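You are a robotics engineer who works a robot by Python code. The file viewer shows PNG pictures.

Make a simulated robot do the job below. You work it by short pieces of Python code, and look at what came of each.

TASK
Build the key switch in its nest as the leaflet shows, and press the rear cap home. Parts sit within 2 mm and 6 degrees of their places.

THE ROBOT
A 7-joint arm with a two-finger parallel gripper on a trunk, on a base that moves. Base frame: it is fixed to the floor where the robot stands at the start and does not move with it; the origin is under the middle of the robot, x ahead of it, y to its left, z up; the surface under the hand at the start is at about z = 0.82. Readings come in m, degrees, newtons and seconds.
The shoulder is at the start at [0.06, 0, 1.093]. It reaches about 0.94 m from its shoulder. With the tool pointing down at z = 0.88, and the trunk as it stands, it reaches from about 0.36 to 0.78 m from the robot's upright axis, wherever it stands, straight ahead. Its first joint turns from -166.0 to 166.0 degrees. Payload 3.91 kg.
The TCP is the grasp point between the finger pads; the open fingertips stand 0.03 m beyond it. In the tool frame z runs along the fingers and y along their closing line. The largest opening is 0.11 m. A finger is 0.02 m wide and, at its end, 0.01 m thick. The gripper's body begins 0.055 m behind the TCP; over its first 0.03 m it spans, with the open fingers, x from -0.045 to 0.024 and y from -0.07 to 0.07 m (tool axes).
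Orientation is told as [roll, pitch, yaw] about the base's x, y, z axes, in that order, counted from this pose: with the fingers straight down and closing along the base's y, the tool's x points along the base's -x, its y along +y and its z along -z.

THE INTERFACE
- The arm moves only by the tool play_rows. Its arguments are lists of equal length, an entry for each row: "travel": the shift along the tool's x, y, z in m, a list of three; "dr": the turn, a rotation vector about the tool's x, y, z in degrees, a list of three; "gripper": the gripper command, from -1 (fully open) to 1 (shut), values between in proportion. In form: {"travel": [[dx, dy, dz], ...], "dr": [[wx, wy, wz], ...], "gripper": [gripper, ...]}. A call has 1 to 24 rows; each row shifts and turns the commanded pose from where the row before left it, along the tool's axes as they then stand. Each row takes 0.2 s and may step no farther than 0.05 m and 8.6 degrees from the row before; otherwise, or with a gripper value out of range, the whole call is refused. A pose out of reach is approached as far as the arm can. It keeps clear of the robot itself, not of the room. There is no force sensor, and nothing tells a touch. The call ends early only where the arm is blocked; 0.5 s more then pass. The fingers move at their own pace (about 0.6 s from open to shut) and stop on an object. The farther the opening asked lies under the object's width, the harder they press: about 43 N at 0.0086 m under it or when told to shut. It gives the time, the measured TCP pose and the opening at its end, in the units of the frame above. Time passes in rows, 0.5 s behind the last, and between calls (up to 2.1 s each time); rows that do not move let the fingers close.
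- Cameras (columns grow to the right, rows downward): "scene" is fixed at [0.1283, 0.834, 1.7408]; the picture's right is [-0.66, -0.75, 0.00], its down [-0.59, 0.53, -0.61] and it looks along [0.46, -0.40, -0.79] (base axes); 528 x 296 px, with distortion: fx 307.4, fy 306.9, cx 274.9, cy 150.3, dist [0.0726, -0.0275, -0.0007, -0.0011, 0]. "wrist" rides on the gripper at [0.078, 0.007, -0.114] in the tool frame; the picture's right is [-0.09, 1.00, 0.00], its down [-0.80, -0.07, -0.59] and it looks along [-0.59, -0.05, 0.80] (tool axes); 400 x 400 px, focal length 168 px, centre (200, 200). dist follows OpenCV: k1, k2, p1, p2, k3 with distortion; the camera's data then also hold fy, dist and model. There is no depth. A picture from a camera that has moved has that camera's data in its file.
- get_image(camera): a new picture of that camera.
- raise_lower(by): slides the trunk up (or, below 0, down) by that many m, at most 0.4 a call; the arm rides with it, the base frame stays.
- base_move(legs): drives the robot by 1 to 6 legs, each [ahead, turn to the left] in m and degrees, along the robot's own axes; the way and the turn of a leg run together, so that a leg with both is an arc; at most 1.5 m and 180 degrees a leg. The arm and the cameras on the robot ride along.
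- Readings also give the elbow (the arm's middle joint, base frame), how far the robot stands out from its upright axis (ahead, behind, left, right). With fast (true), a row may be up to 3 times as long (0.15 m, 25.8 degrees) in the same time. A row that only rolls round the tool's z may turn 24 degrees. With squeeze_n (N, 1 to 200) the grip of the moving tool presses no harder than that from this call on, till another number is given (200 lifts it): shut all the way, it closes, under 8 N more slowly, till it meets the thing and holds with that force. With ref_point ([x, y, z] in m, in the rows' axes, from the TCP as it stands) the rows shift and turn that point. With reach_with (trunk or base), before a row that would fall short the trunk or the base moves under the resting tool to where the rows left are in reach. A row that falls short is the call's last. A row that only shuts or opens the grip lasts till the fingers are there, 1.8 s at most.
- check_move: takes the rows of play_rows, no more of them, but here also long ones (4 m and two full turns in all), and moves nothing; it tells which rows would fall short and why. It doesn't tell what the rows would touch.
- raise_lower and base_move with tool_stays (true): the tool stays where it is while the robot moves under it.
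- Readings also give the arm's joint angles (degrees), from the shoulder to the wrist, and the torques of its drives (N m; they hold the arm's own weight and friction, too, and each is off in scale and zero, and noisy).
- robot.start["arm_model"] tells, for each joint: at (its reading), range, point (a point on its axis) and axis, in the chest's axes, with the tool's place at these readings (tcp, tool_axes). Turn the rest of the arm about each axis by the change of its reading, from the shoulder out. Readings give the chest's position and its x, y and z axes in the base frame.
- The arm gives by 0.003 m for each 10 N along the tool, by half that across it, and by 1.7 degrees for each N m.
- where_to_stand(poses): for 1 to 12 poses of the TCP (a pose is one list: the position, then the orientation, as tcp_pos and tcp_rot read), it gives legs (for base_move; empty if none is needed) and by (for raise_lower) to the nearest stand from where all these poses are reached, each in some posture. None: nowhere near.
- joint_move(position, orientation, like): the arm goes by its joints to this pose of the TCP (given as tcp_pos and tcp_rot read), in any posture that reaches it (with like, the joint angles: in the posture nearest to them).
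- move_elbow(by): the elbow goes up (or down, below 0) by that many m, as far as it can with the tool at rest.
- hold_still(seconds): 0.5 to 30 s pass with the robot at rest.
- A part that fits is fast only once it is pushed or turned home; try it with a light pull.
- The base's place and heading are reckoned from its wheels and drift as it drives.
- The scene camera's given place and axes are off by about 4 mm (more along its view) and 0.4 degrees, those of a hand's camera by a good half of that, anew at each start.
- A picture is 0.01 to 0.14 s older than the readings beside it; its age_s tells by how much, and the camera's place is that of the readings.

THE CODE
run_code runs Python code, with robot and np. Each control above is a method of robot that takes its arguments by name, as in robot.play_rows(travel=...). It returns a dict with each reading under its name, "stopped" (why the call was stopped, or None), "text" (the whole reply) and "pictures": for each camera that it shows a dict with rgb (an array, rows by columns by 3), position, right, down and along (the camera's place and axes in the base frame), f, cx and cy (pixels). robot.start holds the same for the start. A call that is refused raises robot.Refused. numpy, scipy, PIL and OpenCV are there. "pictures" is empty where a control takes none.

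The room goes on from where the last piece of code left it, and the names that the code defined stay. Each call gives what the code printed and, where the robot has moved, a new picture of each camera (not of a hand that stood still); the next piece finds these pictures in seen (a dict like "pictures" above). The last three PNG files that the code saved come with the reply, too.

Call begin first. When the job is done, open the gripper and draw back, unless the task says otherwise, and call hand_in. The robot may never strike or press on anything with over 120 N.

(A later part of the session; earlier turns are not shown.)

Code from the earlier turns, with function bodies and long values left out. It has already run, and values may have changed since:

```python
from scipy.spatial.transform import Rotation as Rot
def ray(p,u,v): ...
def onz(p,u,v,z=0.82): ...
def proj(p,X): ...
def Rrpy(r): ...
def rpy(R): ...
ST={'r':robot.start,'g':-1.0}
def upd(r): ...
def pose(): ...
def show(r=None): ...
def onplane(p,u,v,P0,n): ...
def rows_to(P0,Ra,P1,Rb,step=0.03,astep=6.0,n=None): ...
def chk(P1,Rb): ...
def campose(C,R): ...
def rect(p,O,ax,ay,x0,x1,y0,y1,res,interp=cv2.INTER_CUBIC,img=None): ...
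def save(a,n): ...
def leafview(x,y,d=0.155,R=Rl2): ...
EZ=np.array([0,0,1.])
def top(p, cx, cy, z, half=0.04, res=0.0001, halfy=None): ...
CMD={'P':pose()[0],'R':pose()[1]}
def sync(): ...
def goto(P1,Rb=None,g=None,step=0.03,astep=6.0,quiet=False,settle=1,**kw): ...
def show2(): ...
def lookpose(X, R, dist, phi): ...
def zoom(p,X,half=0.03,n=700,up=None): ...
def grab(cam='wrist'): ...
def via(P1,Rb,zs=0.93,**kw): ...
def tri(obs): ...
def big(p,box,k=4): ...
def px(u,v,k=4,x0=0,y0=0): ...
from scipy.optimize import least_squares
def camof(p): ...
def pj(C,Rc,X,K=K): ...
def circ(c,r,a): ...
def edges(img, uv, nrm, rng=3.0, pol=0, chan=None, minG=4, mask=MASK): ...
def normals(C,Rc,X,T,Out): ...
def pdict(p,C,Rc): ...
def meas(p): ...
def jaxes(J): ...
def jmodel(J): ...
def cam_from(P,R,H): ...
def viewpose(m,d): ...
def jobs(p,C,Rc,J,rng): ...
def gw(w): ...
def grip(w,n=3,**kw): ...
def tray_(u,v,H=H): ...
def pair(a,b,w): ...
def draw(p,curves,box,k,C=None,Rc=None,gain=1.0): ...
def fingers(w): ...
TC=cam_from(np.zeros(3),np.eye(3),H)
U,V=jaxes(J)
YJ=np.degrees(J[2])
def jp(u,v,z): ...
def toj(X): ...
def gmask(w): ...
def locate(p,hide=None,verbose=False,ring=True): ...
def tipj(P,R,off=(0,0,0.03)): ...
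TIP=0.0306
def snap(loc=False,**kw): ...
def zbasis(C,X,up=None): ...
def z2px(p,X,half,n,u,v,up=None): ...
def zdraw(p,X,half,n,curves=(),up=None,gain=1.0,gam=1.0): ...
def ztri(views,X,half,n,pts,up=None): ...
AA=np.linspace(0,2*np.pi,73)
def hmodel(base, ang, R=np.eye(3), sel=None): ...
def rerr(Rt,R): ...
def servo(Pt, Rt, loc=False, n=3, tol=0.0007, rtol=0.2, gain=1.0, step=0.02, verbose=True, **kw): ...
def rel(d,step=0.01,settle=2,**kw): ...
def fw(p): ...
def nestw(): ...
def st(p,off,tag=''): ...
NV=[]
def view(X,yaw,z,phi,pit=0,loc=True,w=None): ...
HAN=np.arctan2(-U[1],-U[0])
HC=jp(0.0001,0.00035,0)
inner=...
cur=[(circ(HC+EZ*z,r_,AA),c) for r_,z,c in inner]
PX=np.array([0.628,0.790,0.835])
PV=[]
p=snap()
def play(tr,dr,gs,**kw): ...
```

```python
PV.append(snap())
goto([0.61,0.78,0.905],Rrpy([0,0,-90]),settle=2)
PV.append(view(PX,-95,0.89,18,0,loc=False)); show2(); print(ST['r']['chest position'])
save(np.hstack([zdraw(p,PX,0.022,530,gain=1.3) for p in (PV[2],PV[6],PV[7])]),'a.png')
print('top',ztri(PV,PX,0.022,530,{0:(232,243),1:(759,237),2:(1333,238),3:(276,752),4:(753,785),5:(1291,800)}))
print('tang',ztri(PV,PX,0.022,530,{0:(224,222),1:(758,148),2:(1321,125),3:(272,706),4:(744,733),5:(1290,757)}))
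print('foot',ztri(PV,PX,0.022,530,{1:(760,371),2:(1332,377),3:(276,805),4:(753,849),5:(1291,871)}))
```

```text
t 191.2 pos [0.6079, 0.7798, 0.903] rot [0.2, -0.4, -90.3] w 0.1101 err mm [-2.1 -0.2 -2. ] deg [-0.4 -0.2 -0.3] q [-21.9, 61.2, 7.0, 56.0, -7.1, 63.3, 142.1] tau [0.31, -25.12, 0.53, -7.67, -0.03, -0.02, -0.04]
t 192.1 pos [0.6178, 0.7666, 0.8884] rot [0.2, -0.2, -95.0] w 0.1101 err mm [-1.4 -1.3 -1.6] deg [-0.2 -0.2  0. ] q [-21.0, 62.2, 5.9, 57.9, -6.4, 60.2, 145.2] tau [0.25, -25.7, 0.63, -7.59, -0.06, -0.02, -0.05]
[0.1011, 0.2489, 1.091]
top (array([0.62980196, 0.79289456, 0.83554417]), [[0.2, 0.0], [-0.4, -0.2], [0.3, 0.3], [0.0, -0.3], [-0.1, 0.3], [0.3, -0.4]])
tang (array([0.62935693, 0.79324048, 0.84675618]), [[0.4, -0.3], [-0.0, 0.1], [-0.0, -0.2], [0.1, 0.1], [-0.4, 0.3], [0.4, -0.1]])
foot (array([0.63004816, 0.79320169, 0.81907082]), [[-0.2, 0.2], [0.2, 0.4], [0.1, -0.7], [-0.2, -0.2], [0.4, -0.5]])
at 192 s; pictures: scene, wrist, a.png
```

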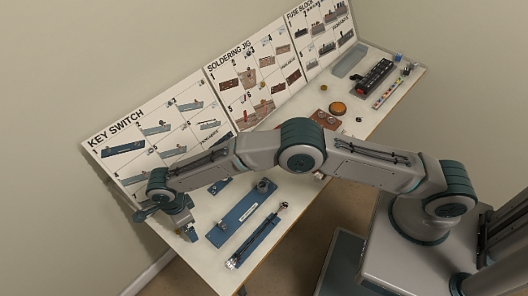

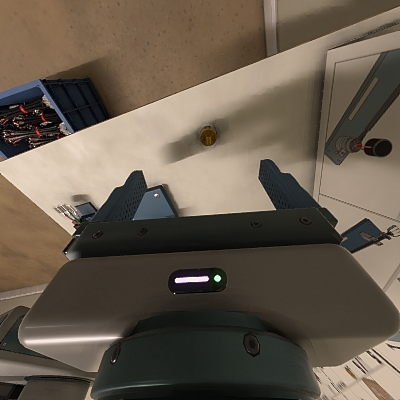

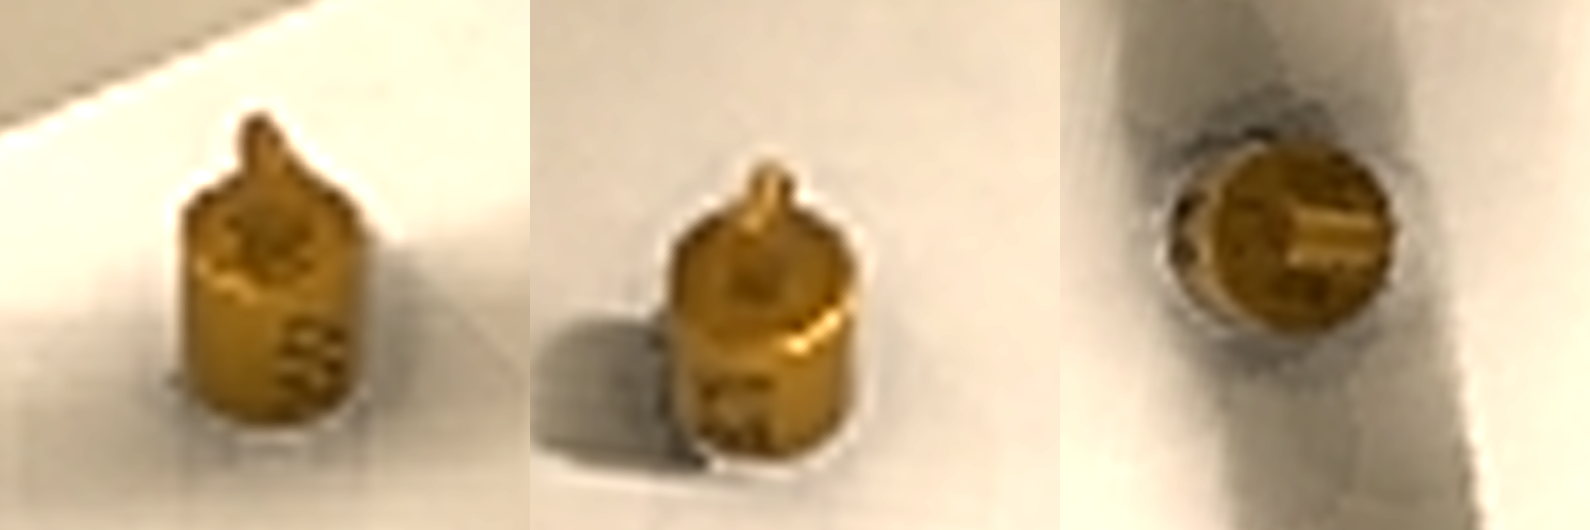

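```python
def pmodel(base,ang,R=np.eye(3),sel=None):
    a=np.array([np.cos(ang),np.sin(ang),0]); b=np.array([-a[1],a[0],0]); out=[]
    out.append((circ([0,0,0],0.0076,AA),(255,0,255))); out.append((circ([0,0,0.016],0.0076,AA),(0,255,255)))
    for z,c in ((0.016,(0,255,0)),(0.027,(255,0,0))):
        out.append((np.array([a*u+b*v+EZ*z for u,v in ((.0035,.0015),(-.0035,.0015),(-.0035,-.0015),(.0035,-.0015),(.0035,.0015))]),c))
    if sel is not None: out=[out[i] for i in sel]
    return [(np.array(base)+c@R.T,col) for c,col in out]
PB=np.array([0.6297,0.7931,0.8197]); PA=np.radians(85)
save(np.vstack([np.hstack([zdraw(p,PX,0.018,400,pmodel(PB,PA),gain=1.3) for p in PV[i:i+4]]) for i in (0,4)]),'a.png')
Rp=Rrpy([0,0,-95])
goto([PB[0],PB[1],0.858+TIP+0.002],Rp,g=gw(0.024),quiet=True,settle=2)
p=servo([PB[0],PB[1],0.856],Rp,n=2)
save(zdraw(p,PX,0.03,900,pmodel(PB,PA)+fw(p),gain=1.3,up=EZ),'b.png')
```

```text
err mm [ 1.05  1.52 -4.49] deg [0.36 0.07 0.26] w 0.0899 tau [0.22, -26.51, 0.36, -7.8]
  err mm [-0.52 -0.7   1.25] deg [-0.3   0.02 -0.08] w 0.0621 tau [-0.01, -26.13, 0.45, -7.51]
  err mm [ 0.55 -0.99 -1.29] deg [-0.23  0.01 -0.1 ] w 0.0341 tau [0.09, -26.11, 0.39, -7.77]
at 196 s; pictures: scene, wrist, a.png, b.png
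```

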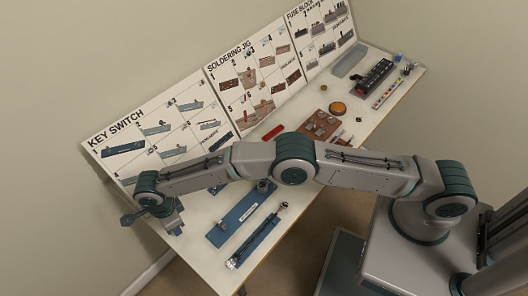

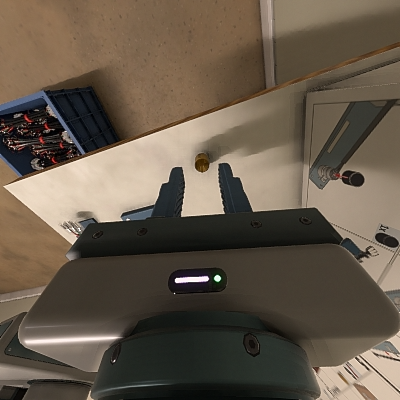

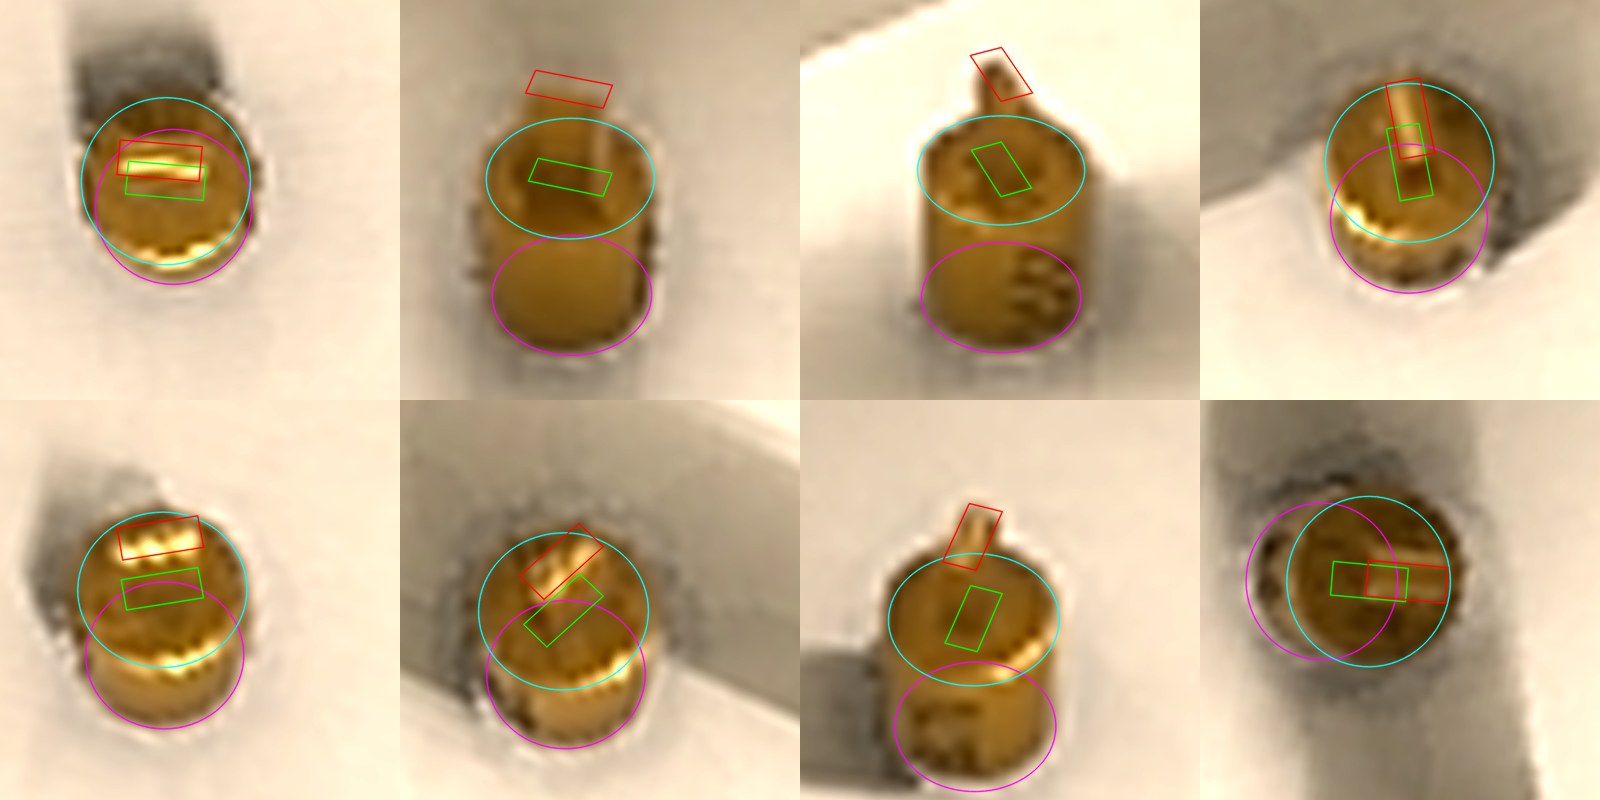

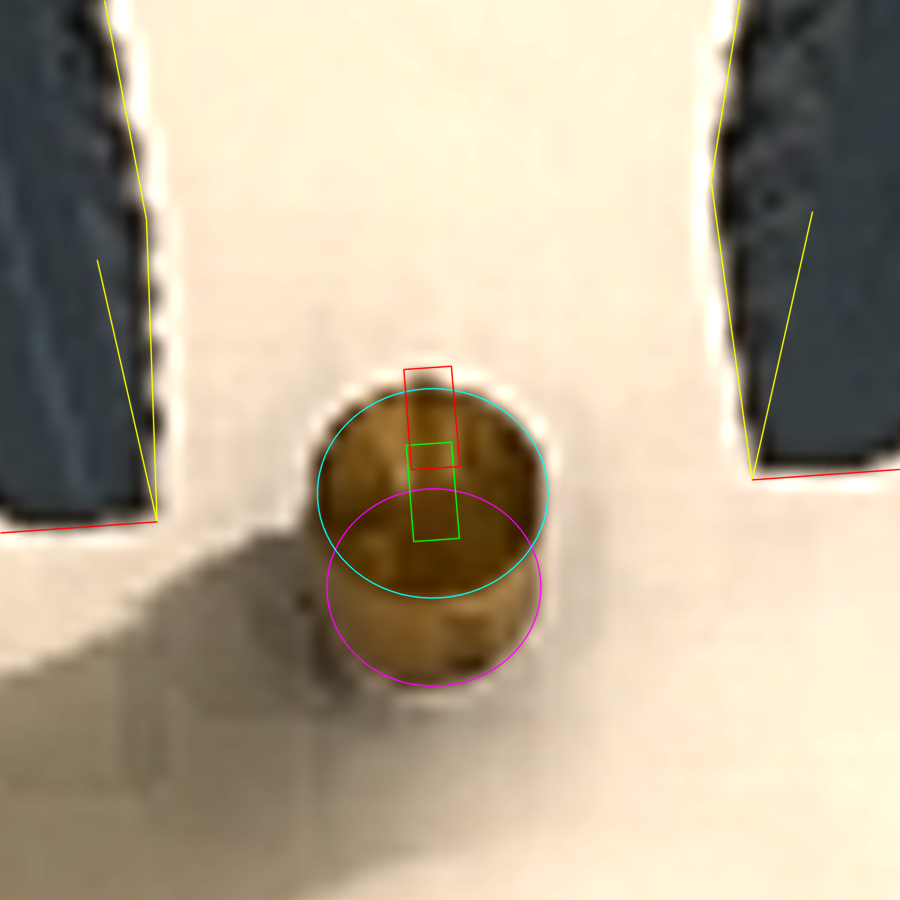

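```python
def tipw(p): P,R=p['vis']; return P+R@[0,0,TIP]
def ctip(): return CMD['P']+CMD['R']@[0,0,TIP]
grip(0.016,n=2)
for dz in (-0.005,-0.004,-0.003,-0.002):
    rel([0,0,dz]); p=snap(); print(((tipw(p)-PB)*1000).round(2),((tipw(p)-ctip())*1000).round(2),rpy(p['vis'][1]).round(2),p['w'])
save(zdraw(p,PX,0.025,900,pmodel(PB,PA)+fw(p),gain=1.3,up=EZ),'b.png')
```

```text
[-0.48  0.95 32.35] [-1.01  0.12  0.28] [ 3.000e-02  1.500e-01 -9.488e+01] 0.0161
[-0.34  0.6  29.  ] [-0.87 -0.23  0.94] [ -0.     0.14 -94.9 ] 0.0161
[-0.44  0.93 25.84] [-0.97  0.1   0.77] [ 2.000e-02  1.600e-01 -9.488e+01] 0.0161
[-0.34  0.15 23.23] [-0.87 -0.67  0.16] [ 3.00e-02  1.80e-01 -9.49e+01] 0.0161
at 200 s; pictures: scene, wrist, b.png
```

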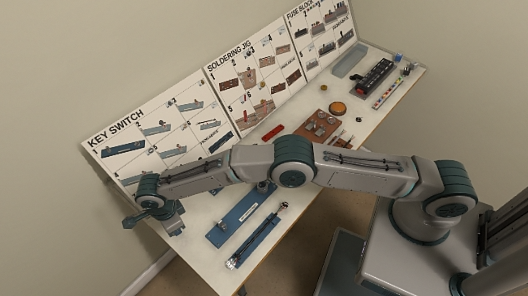

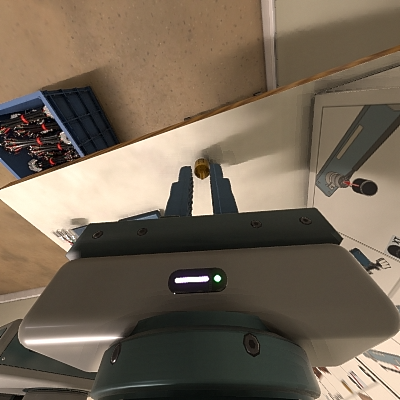

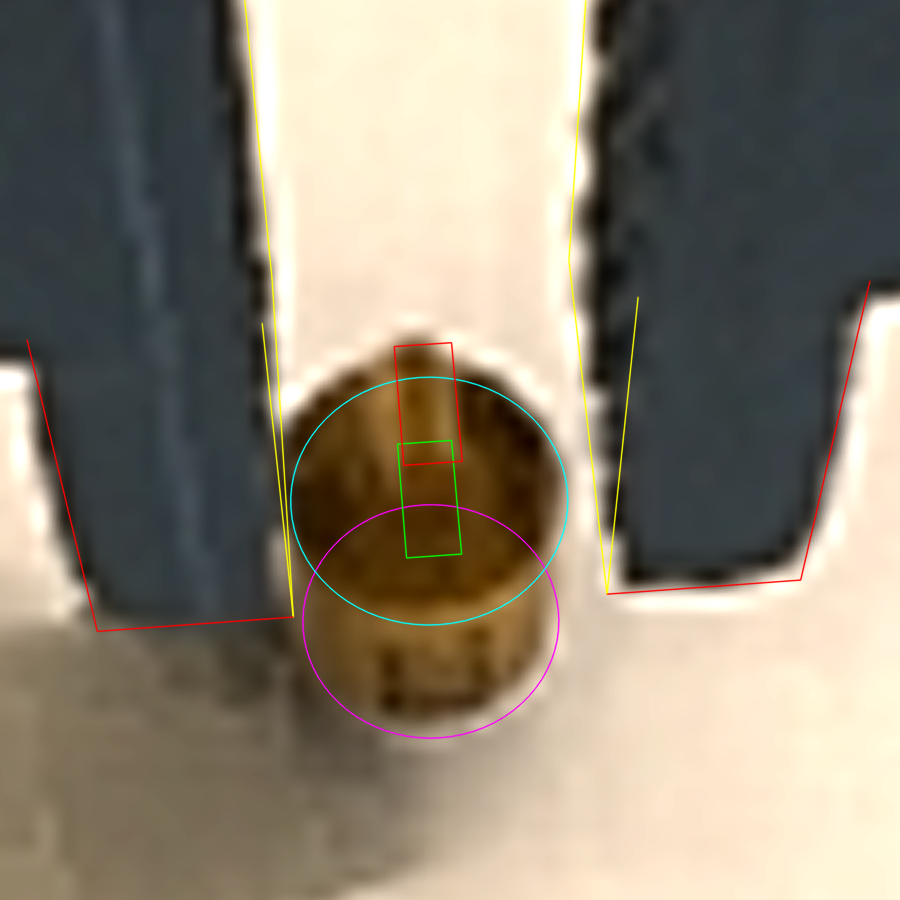

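```python
rel([0.0011,-0.0009,-0.0022]); p=snap(); print(((tipw(p)-PB)*1000).round(2),((tipw(p)-ctip())*1000).round(2),rpy(p['vis'][1]).round(2),p['w'])
def tdraw(p,curves,X=(0,0,0.04),half=0.025,n=900,gain=1.3,gam=1.0):
    q={'cam':TC,'c':pdict(p,*TC)}
    return zdraw(q,np.array(X),half,n,curves,up=np.array([-1.,0,0]),gain=gain,gam=gam)
FL=np.diag([1.,-1,-1])
save(tdraw(p,pmodel([0,0,TIP+0.021],0,FL)+fingers(p['w'])),'b.png')
```

```text
[ 0.65 -0.03 20.85] [-0.98  0.04 -0.02] [  0.     0.15 -94.92] 0.0161
at 201 s; pictures: scene, wrist, b.png
```

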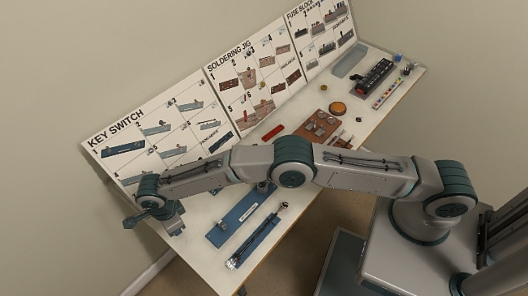

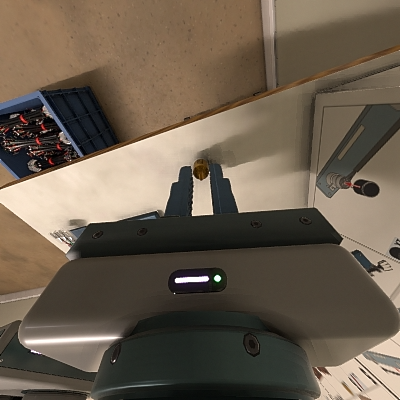

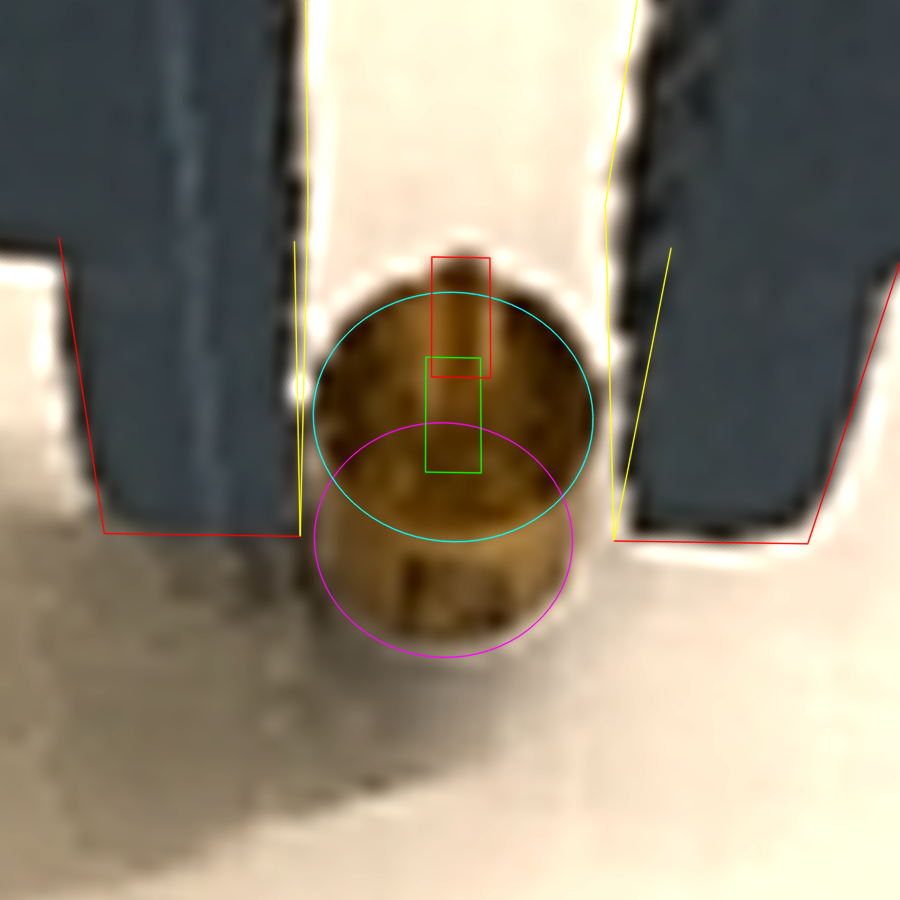

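```python
pre=p
grip(0.007,n=2,squeeze_n=20); grip(0.0,n=5); p=snap(); print(p['w'],((tipw(p)-PB)*1000).round(2)); pg=p
rel([0,0,0.02]); p=snap(); print(p['w'])
save(np.hstack([tdraw(q,pmodel([-0.0008,0,TIP+0.021],0,FL)+fingers(q['w']),n=800) for q in (pg,p)]),'b.png')
```

```text
0.0031 [ 0.65 -0.57 20.81]
0.0031
at 204 s; pictures: scene, wrist, b.png
```

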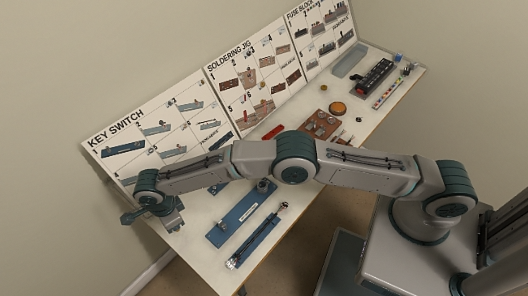

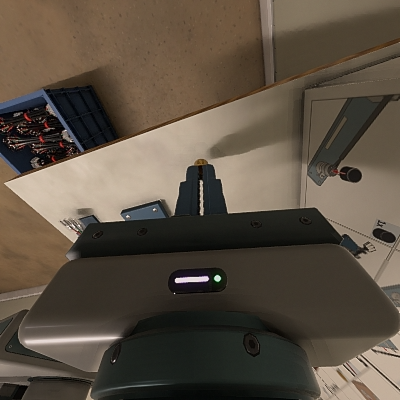

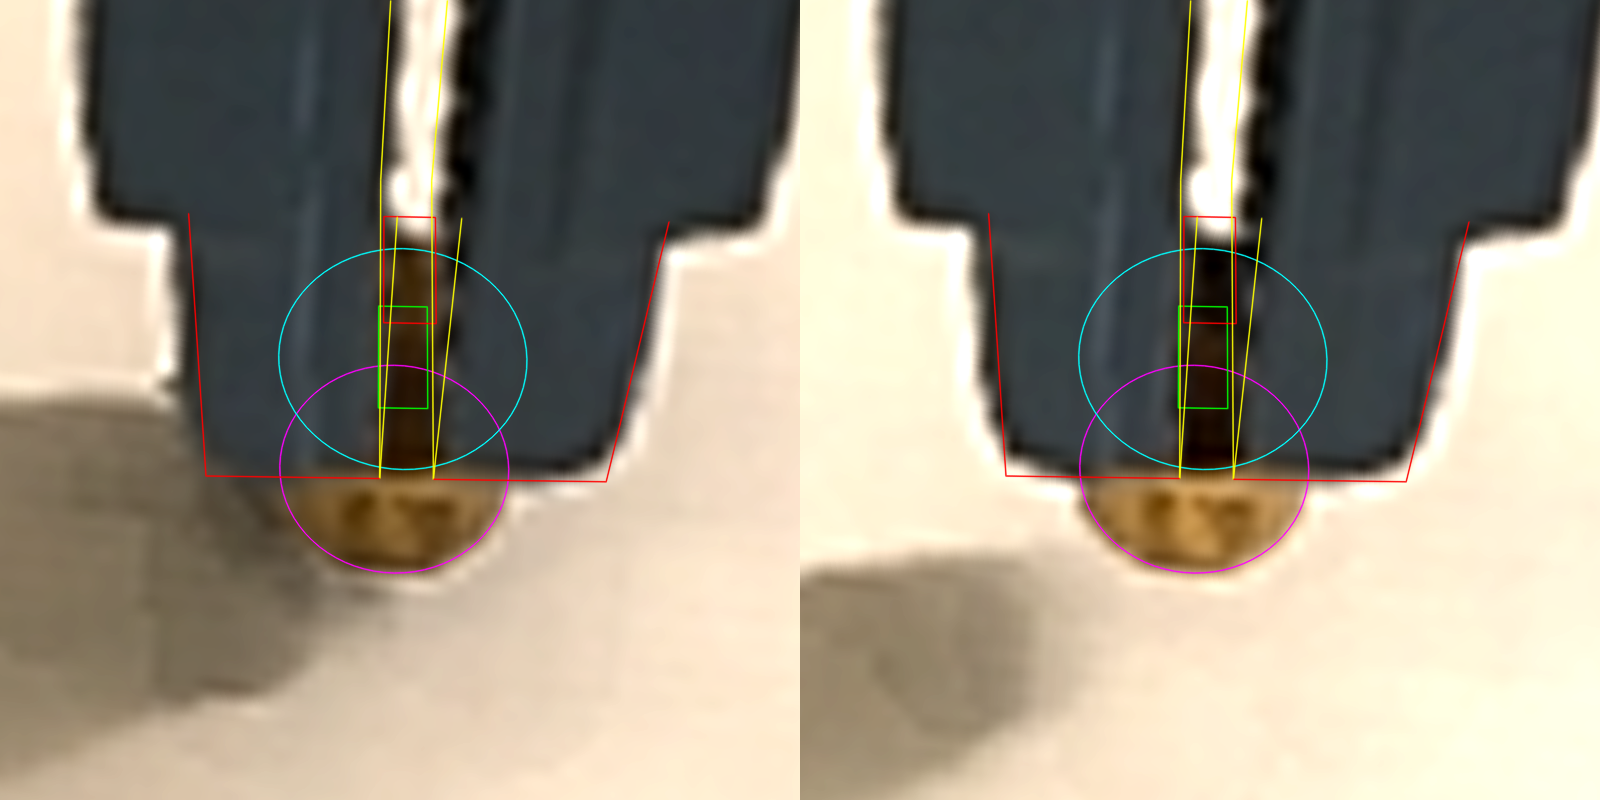

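```python
PBt=np.array([-0.0008,0.0002,TIP+0.021])
Rq=Rrpy([0,0,YJ-90])
rel([0,0,0.05],step=0.02,settle=0)
def put(X,R,off,**kw): return goto(np.array(X)-R@np.array(off),R,**kw)
put(jp(0.055,0.01,0.885),Rq,PBt,quiet=True)
put(jp(0.055,0.01,0.838),Rq,PBt,quiet=True,step=0.015,settle=2)
p=snap(True,ring=False,verbose=True); st(p,PBt); tau0=ST['r']['joint torques'][1]
z=toj(p['vis'][0]+p['vis'][1]@PBt)[2]
rel([0,0,0.833-z]); p=snap(True,ring=False); st(p,PBt)
for i in range(8):
    rel([0,0,-0.001]); p=snap(True,ring=False); st(p,PBt)
    if ST['r']['joint torques'][1]-tau0>1.5: break
rel([0,0,0.01]); p=snap(True,ring=False); st(p,PBt)
save(tdraw(p,pmodel(PBt,0,FL)+fingers(p['w']),n=800),'b.png')
```

```text
n 76 med 0.11 d [-0.67  0.12 -0.5 ] sd [0.1  0.11 0.29]
 pt [ 54.57   8.05 837.63] cmd [ 55.  10. 838.] rpy [ -0.09  -0.11 -82.78] w 0.0031 tau [0.52, -19.59, 0.8, -5.13, 0.02, -0.14, -0.04]
 pt [ 53.94   8.74 833.46] cmd [ 55.   10.  833.4] rpy [ -0.11  -0.1  -82.78] w 0.0031 tau [0.29, -19.72, 0.77, -5.2, -0.02, -0.19, -0.04]
 pt [ 53.57   8.16 832.92] cmd [ 55.   10.  832.4] rpy [ -0.11  -0.1  -82.79] w 0.0031 tau [-0.07, -19.01, 0.64, -5.48, -0.01, -0.08, 0.0]
 pt [ 53.9    8.29 831.34] cmd [ 55.   10.  831.4] rpy [-8.000e-02 -1.300e-01 -8.277e+01] w 0.0031 tau [0.39, -19.05, 0.84, -5.2, -0.01, -0.12, -0.04]
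 pt [ 53.99   8.36 830.31] cmd [ 55.   10.  830.4] rpy [-7.00e-02 -1.10e-01 -8.28e+01] w 0.0031 tau [0.48, -19.49, 0.74, -5.21, 0.0, -0.09, -0.02]
 pt [ 54.09   8.31 828.81] cmd [ 55.   10.  829.4] rpy [-7.000e-02 -1.300e-01 -8.281e+01] w 0.0031 tau [0.36, -19.46, 0.7, -5.29, -0.03, -0.16, -0.01]
 pt [ 53.95   8.04 828.71] cmd [ 55.   10.  828.4] rpy [ 3.00e-02 -4.00e-02 -8.28e+01] w 0.0031 tau [0.62, -18.13, 0.58, -4.37, -0.01, 0.12, 0.0]
 pt [ 53.95   8.09 828.65] cmd [ 55.   10.  827.4] rpy [-5.000e-02 -1.200e-01 -8.281e+01] w 0.0031 tau [0.43, -17.06, 0.64, -4.1, 0.01, -0.15, -0.03]
 pt [ 54.75   8.59 836.91] cmd [ 55.   10.  837.4] rpy [ -0.21  -0.12 -82.77] w 0.0031 tau [0.19, -19.17, 0.73, -5.22, -0.04, -0.15, 0.01]
at 215 s; pictures: scene, wrist, b.png
```

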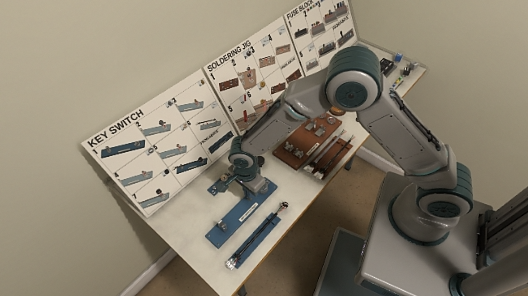

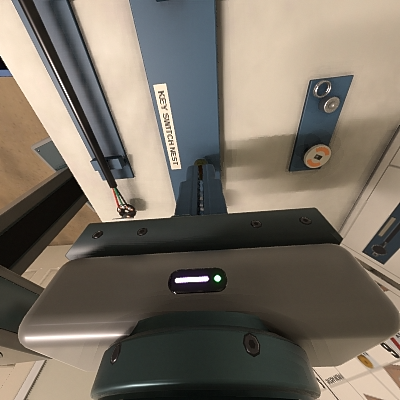

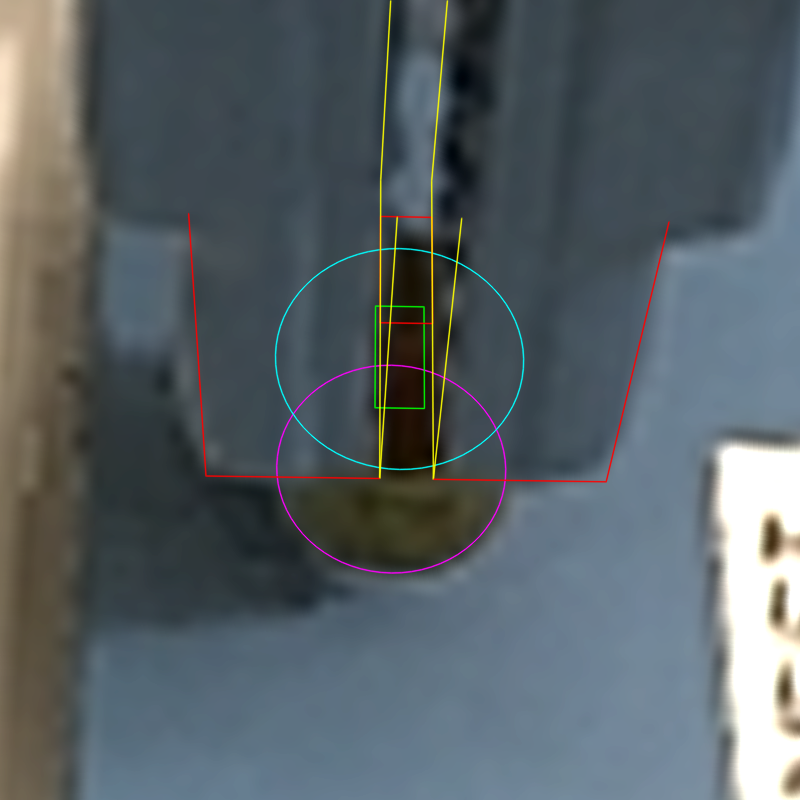

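```python
PBt=np.array([-0.0002,-0.0001,TIP+0.0202])
def servo2(X,Rt,off,n=4,tol=0.0003,ztol=0.0006,rtol=0.3,gain=0.8,**kw):
    for i in range(n+1):
        p=snap(True,**kw); P,R=p['vis']; e=np.array(X)-(P+R@off); er=rerr(Rt,R)
        print('  pt',(toj(P+R@off)*1000).round(2),'e',(np.array([e@U,e@V,e[2]])*1000).round(2),'deg',np.degrees(er).round(2),'w',p['w'],'tau',ST['r']['joint torques'][:6])
        okr=np.degrees(np.abs(er).max())<rtol
        if i==n or (np.hypot(e[0],e[1])<tol and abs(e[2])<ztol and okr): break
        Rn_=CMD['R'] if okr else Rot.from_rotvec(er*0.6).as_matrix()@CMD['R']
        t=CMD['P']+CMD['R']@off+e*gain
        goto(t-Rn_@off,Rn_,quiet=True,settle=2,step=0.01)
    return p
rel([0,0,0.045],step=0.02,settle=0)
put(HC+EZ*0.882,Rq,PBt,quiet=True,step=0.02)
put(HC+EZ*0.871,Rq,PBt,quiet=True,step=0.01,settle=2)
p=servo2(HC+EZ*0.869,Rq,PBt,n=2,ring=False,tol=0.0006)
rel([0,0,-0.014],step=0.005)
p=servo2(HC+EZ*0.853,Rq,PBt,n=4,ring=False)
P,R=p['vis']
HN=HC+EZ*0.8304
save(zdraw(p,jp(0,0,0.86),0.035,1000,hmodel(HN,HAN,sel=[0,1,2])+pmodel(P+R@PBt,0,R@FL,sel=[0]),gain=1.5,up=EZ),'a.png')
```

```text
pt [-8.0000e-02 -2.2800e+00  8.7158e+02] e [ 0.18  2.63 -2.58] deg [ 0.15 -0.09  0.41] w 0.0031 tau [0.4, -18.07, 0.85, -5.34, -0.01, -0.02]
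  pt [6.5000e-01 6.0000e-01 8.6895e+02] e [-0.55 -0.25  0.05] deg [ 0.11 -0.02 -0.1 ] w 0.0031 tau [0.49, -17.68, 0.74, -5.11, -0.02, -0.18]
  pt [6.0000e-02 8.0000e-02 8.6925e+02] e [ 0.04  0.27 -0.25] deg [ 0.16 -0.07 -0.15] w 0.0031 tau [0.4, -17.48, 0.95, -5.47, -0.03, -0.09]
  pt [1.5000e-01 1.0000e-02 8.5382e+02] e [-0.05  0.34 -0.82] deg [ 0.1  -0.1  -0.11] w 0.0031 tau [0.45, -18.18, 0.76, -4.97, -0.01, -0.12]
  pt [2.1000e-01 1.0000e-01 8.5389e+02] e [-0.11  0.25 -0.89] deg [ 0.1  -0.1  -0.12] w 0.0031 tau [0.56, -17.79, 0.62, -5.21, 0.0, -0.08]
  pt [2.2000e-01 1.9000e-01 8.5297e+02] e [-0.12  0.16  0.03] deg [ 0.12 -0.06 -0.12] w 0.0031 tau [0.55, -17.75, 0.61, -4.99, -0.03, -0.1]
at 222 s; pictures: scene, wrist, a.png
```

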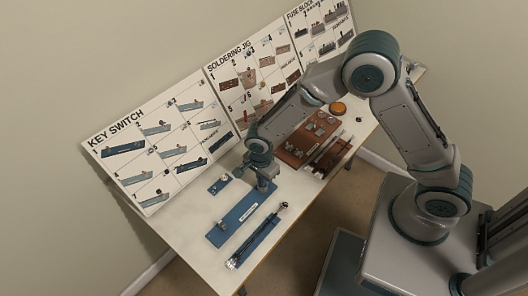

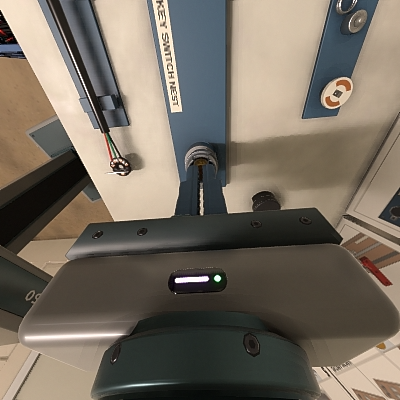

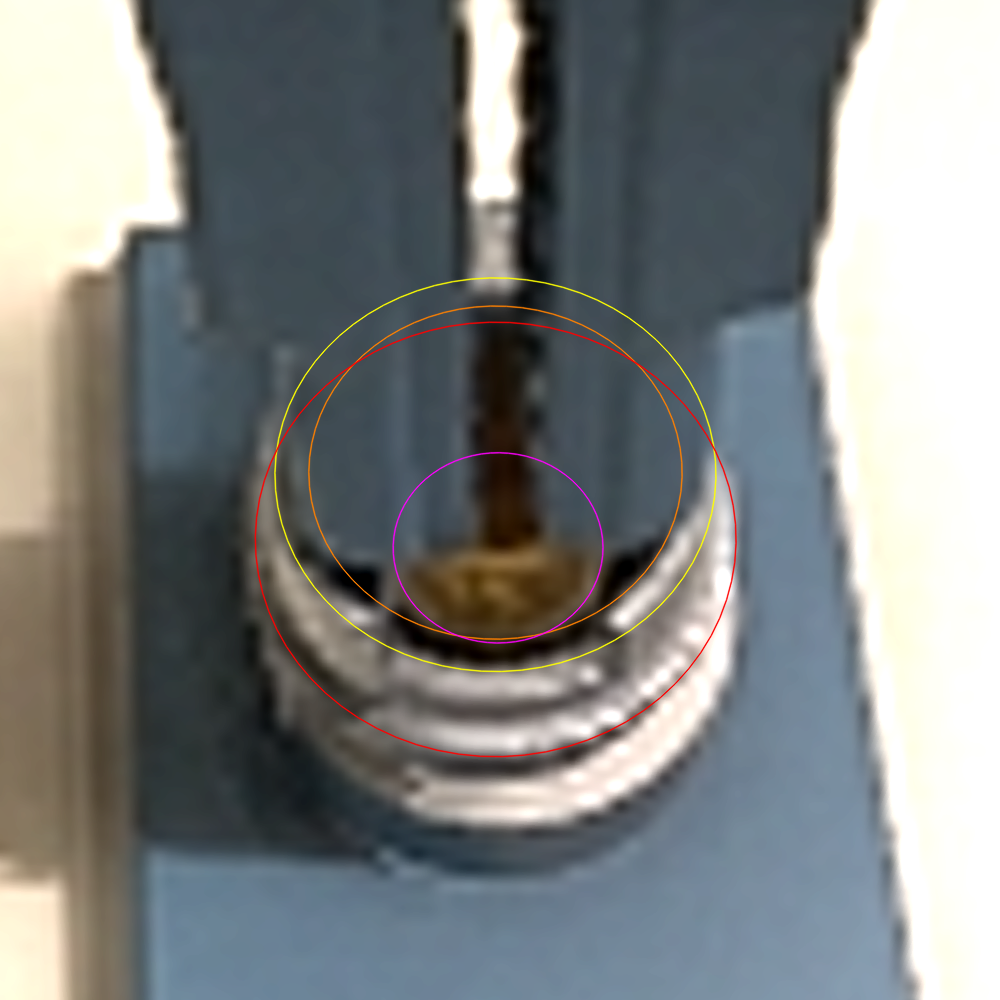

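```python
tau0=-17.8
rel([0,0,-0.004],step=0.002); p=snap(True,ring=False); st(p,PBt)
for i in range(9):
    rel([0,0,-0.001]); p=snap(True,ring=False); st(p,PBt)
    if ST['r']['joint torques'][1]-tau0>1.2: break
P,R=p['vis']
save(zdraw(p,jp(0,0,0.86),0.035,1000,hmodel(HN,HAN,sel=[0,1,2]),gain=1.5,up=EZ),'a.png')
```

```text
pt [2.5000e-01 5.0000e-01 8.4953e+02] cmd [-3.000e-01  2.700e+00  8.496e+02] rpy [-8.000e-02 -6.000e-02 -8.227e+01] w 0.0031 tau [0.6, -18.23, 0.68, -5.13, -0.02, -0.11, -0.03]
 pt [-3.8000e-01 -2.8000e-01  8.4847e+02] cmd [-3.000e-01  2.700e+00  8.486e+02] rpy [ -0.12  -0.13 -82.27] w 0.0031 tau [0.41, -17.86, 0.64, -5.07, 0.0, -0.05, -0.02]
 pt [-9.8000e-01  5.3000e-01  8.4764e+02] cmd [-3.000e-01  2.700e+00  8.476e+02] rpy [-1.300e-01 -8.000e-02 -8.225e+01] w 0.0031 tau [0.27, -18.44, 0.62, -5.07, -0.04, -0.11, 0.0]
 pt [-6.0000e-02 -2.4000e-01  8.4613e+02] cmd [-3.000e-01  2.700e+00  8.466e+02] rpy [-8.000e-02 -1.000e-01 -8.227e+01] w 0.0031 tau [0.7, -18.14, 0.91, -4.84, 0.0, -0.06, -0.05]
 pt [-1.3000e-01 -1.6000e-01  8.4627e+02] cmd [-3.000e-01  2.700e+00  8.456e+02] rpy [-8.000e-02 -1.000e-01 -8.229e+01] w 0.0031 tau [0.44, -17.94, 0.47, -5.13, -0.02, -0.11, -0.02]
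 pt [-1.2000e-01 -1.0000e-01  8.4502e+02] cmd [-3.000e-01  2.700e+00  8.446e+02] rpy [-1.000e-01 -7.000e-02 -8.225e+01] w 0.0031 tau [0.25, -17.21, 0.76, -5.09, 0.0, -0.07, -0.02]
 pt [7.0000e-02 1.5000e-01 8.4523e+02] cmd [-3.000e-01  2.700e+00  8.436e+02] rpy [ -0.21  -0.16 -82.24] w 0.0031 tau [0.22, -15.98, 0.88, -4.7, 0.02, -0.65, 0.0]
at 227 s; pictures: scene, wrist, a.png
```

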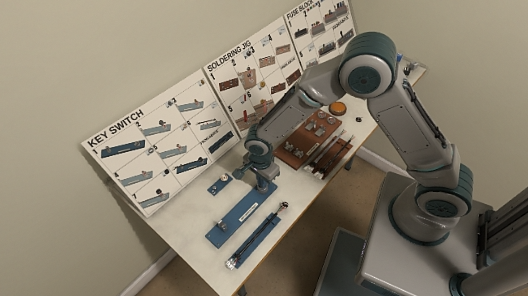

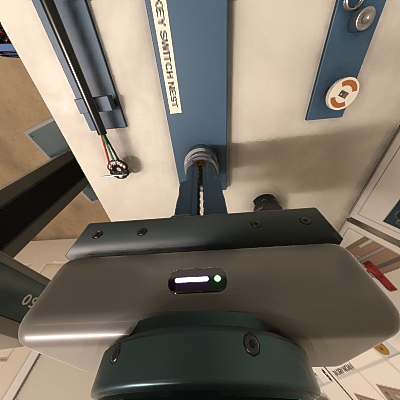

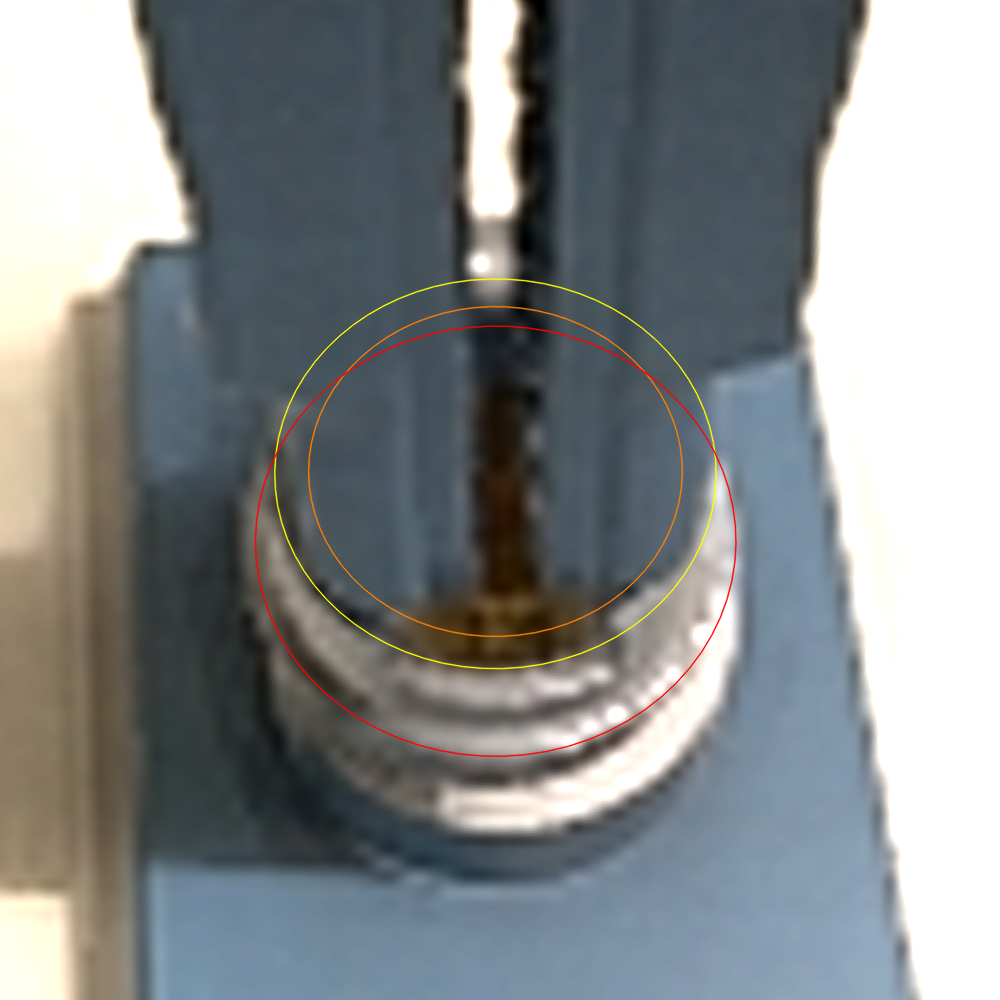

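```python
grip(0.009,n=4); p=snap(True,ring=False); st(p,PBt)
rel([0,0,0.03],step=0.015)
X=jp(0,0,0.856); NV2=[]
for yaw,z,phi in [(YJ-90,0.91,0),(YJ-45,0.905,20),(YJ,0.905,22),(YJ,0.905,0)]:
    NV2.append(view(X,yaw,z,phi,w=0.09))
PN=HC+EZ*0.833; PAN=np.arctan2(U[1],U[0])
save(np.vstack([np.hstack([zdraw(p,X,0.02,400,pmodel(PN,PAN,sel=[1,2,3])*k,gain=1.5) for p in NV2]) for k in (0,1)]),'a.png')
```

```text
pt [6.2000e-01 6.4000e-01 8.4454e+02] cmd [-3.000e-01  2.700e+00  8.436e+02] rpy [-4.000e-02  4.000e-02 -8.224e+01] w 0.0089 tau [0.64, -14.6, 0.02, -3.63, -0.09, -0.41, -0.01]
at 236 s; pictures: scene, wrist, a.png
```

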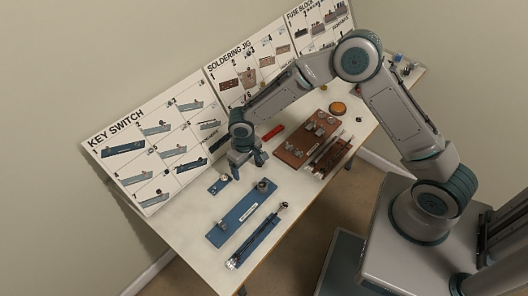

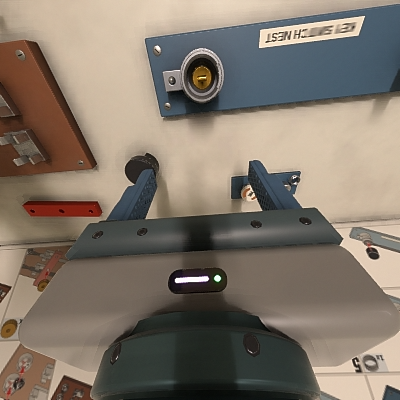

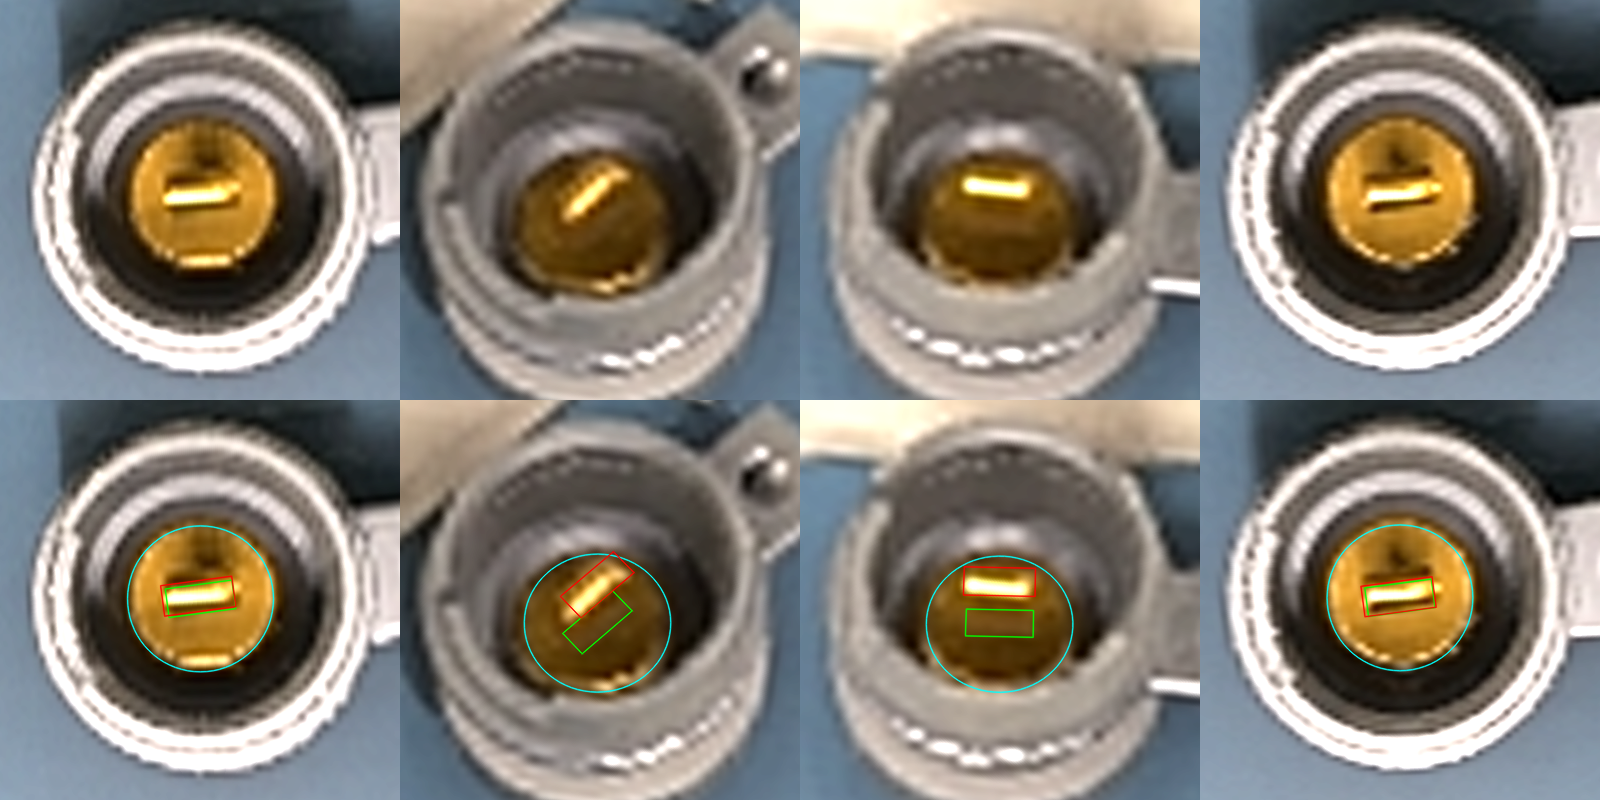

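```python
def fitcirc(views,c0,r0,chan,pol=-1,minG=6,fixz=False,fixr=False,arc=None,rngs=(2.5,1.5,1.2),verbose=True):
    x=np.array([*c0,r0],float); a=np.linspace(0,2*np.pi,64,endpoint=False) if arc is None else arc
    for rng in rngs:
        obs=[]
        for p in views:
            uv,n=normals(*p['cam'],circ(x[:3],x[3],a),circ([0,0,0],1,a+np.pi/2),circ([0,0,0],1,a))
            q,ok,b=edges(p['rgb'],uv,n,rng,pol=pol,chan=chan,minG=minG,mask=gmask(p['w']) if p.get('usemask',True) else None); obs.append((q,n,ok))
        def res(y,raw=False):
            X=circ(y[:3],y[3],a); e=np.concatenate([((pj(*p['cam'],X[ok])-q[ok])*n[ok]).sum(1) for p,(q,n,ok) in zip(views,obs)])/0.25
            if raw: return e*0.25
            return np.concatenate([np.sign(e)*np.sqrt(np.log1p(e*e)),[(y[2]-c0[2])/(1e-6 if fixz else 0.01),(y[3]-r0)/(1e-6 if fixr else 0.01)]])
        x=least_squares(res,x,x_scale=1e-3).x
    if verbose: print('circle',x.round(5),'jig',(toj(x[:3])*1000).round(2),'n',[int(o[2].sum()) for o in obs],'med',np.median(np.abs(res(x,True))).round(2))
    return x
YEL=[0.7,0.3,-1.0]
PT=fitcirc(NV2,HC+EZ*0.849,0.0076,YEL)
SP=np.array([0.667,0.628,0.828]); TV=[]
goto([0.64,0.60,0.92],Rrpy([0,0,YJ]),g=gw(0.11),quiet=True)
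for yaw,z,phi,pit in [(YJ,0.885,20,0),(YJ-50,0.885,5,0),(YJ-90,0.885,0,0),(YJ-90,0.885,20,0),(YJ+60,0.885,15,0),(YJ,0.885,12,-25),(YJ-70,0.885,12,-25)]:
    TV.append(view(SP,yaw,z,phi,pit,loc=True)); 
save(np.vstack([np.hstack([zdraw(p,SP,0.018,400,gain=1.3) for p in (TV+TV)[i:i+4]]) for i in (0,4)]),'a.png')
```

```text
circle [0.56537 0.50481 0.84626 0.00783] jig [-2.0000e-02  1.0100e+00  8.4626e+02] n [64, 59, 62, 64] med 0.15
at 253 s; pictures: scene, wrist, a.png
```

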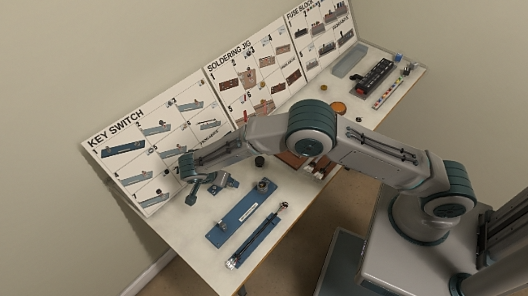

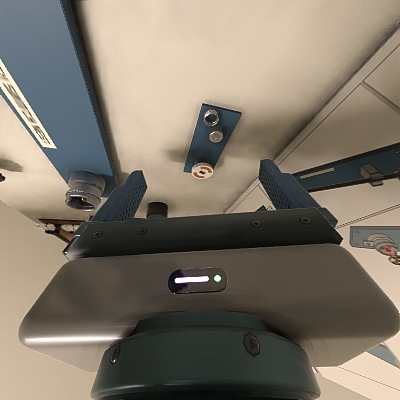

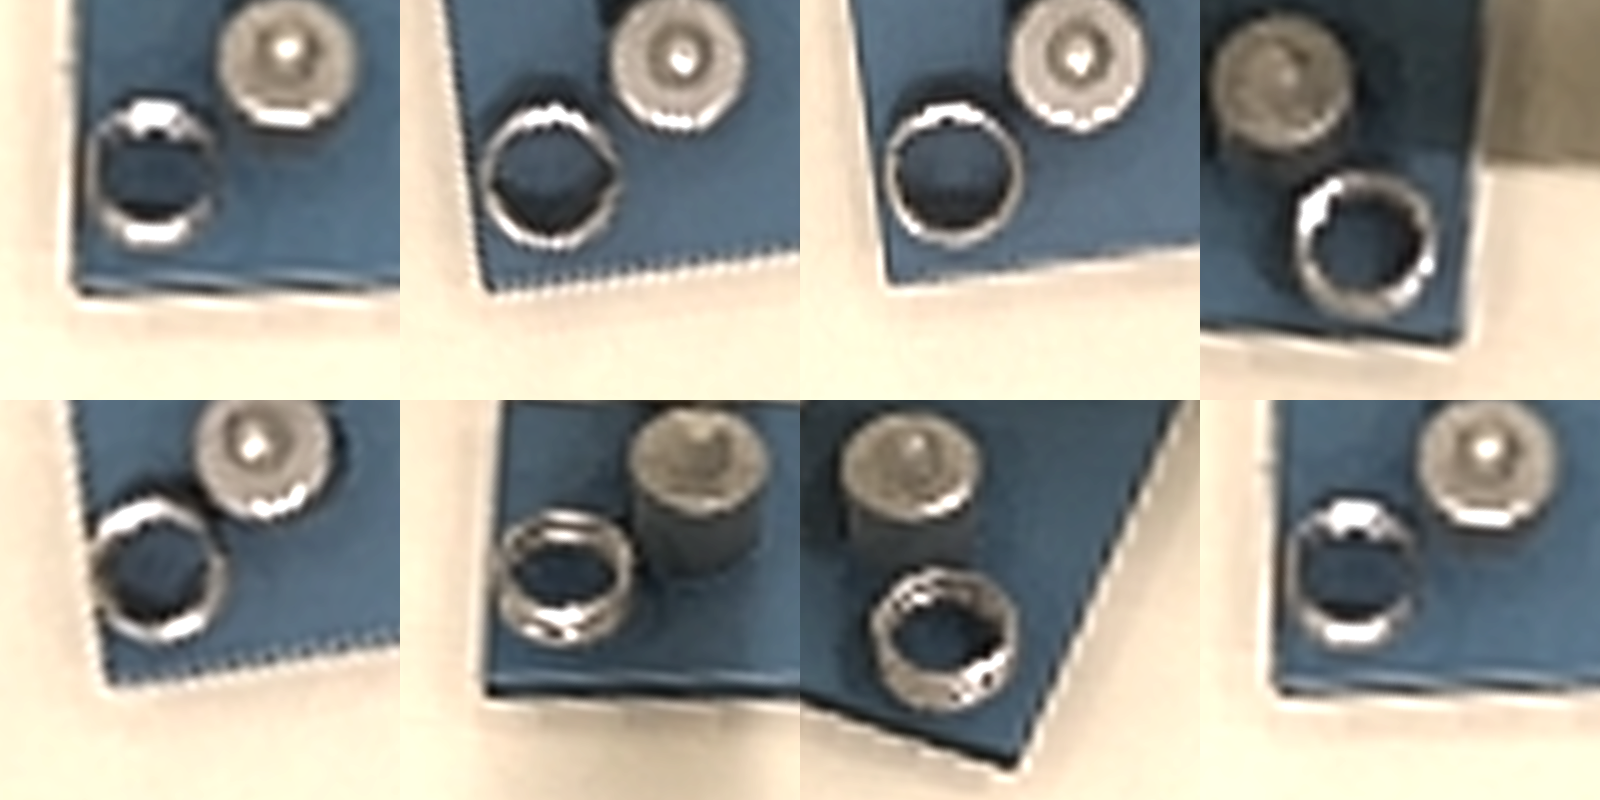

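```python
print('post',ztri(TV,SP,0.018,400,{0:(287,62),1:(679,62),2:(1079,62),3:(1283,80),4:(264,452),5:(698,462),6:(911,466)}))
print('spring',ztri(TV,SP,0.018,400,{0:(154,173),1:(551,177),2:(954,175),3:(1366,244),4:(157,569),5:(566,577),6:(945,638)}))
print('corner',ztri(TV,SP,0.018,400,{0:(76,288),1:(486,290),2:(889,286),3:(1466,333),4:(108,686),5:(485,685),6:(1019,758)}))
```

```text
post (array([0.67920986, 0.62122029, 0.83337891]), [[-0.3, 0.2], [0.3, 0.5], [0.4, -0.2], [0.1, -0.3], [0.2, 0.2], [0.4, -0.6], [-0.8, 0.5]])
spring (array([0.66964964, 0.63232575, 0.82649555]), [[-0.2, -0.0], [0.3, 0.5], [0.4, -0.2], [0.4, -0.1], [0.4, -0.3], [0.8, -0.6], [-0.6, 0.7]])
corner (array([0.65926361, 0.63811813, 0.82275614]), [[-0.4, 0.1], [0.1, 0.3], [0.1, 0.3], [0.4, -0.7], [0.4, -0.2], [0.9, -0.6], [-0.2, 1.0]])
at 253 s; pictures: none, as the robot has not moved
```

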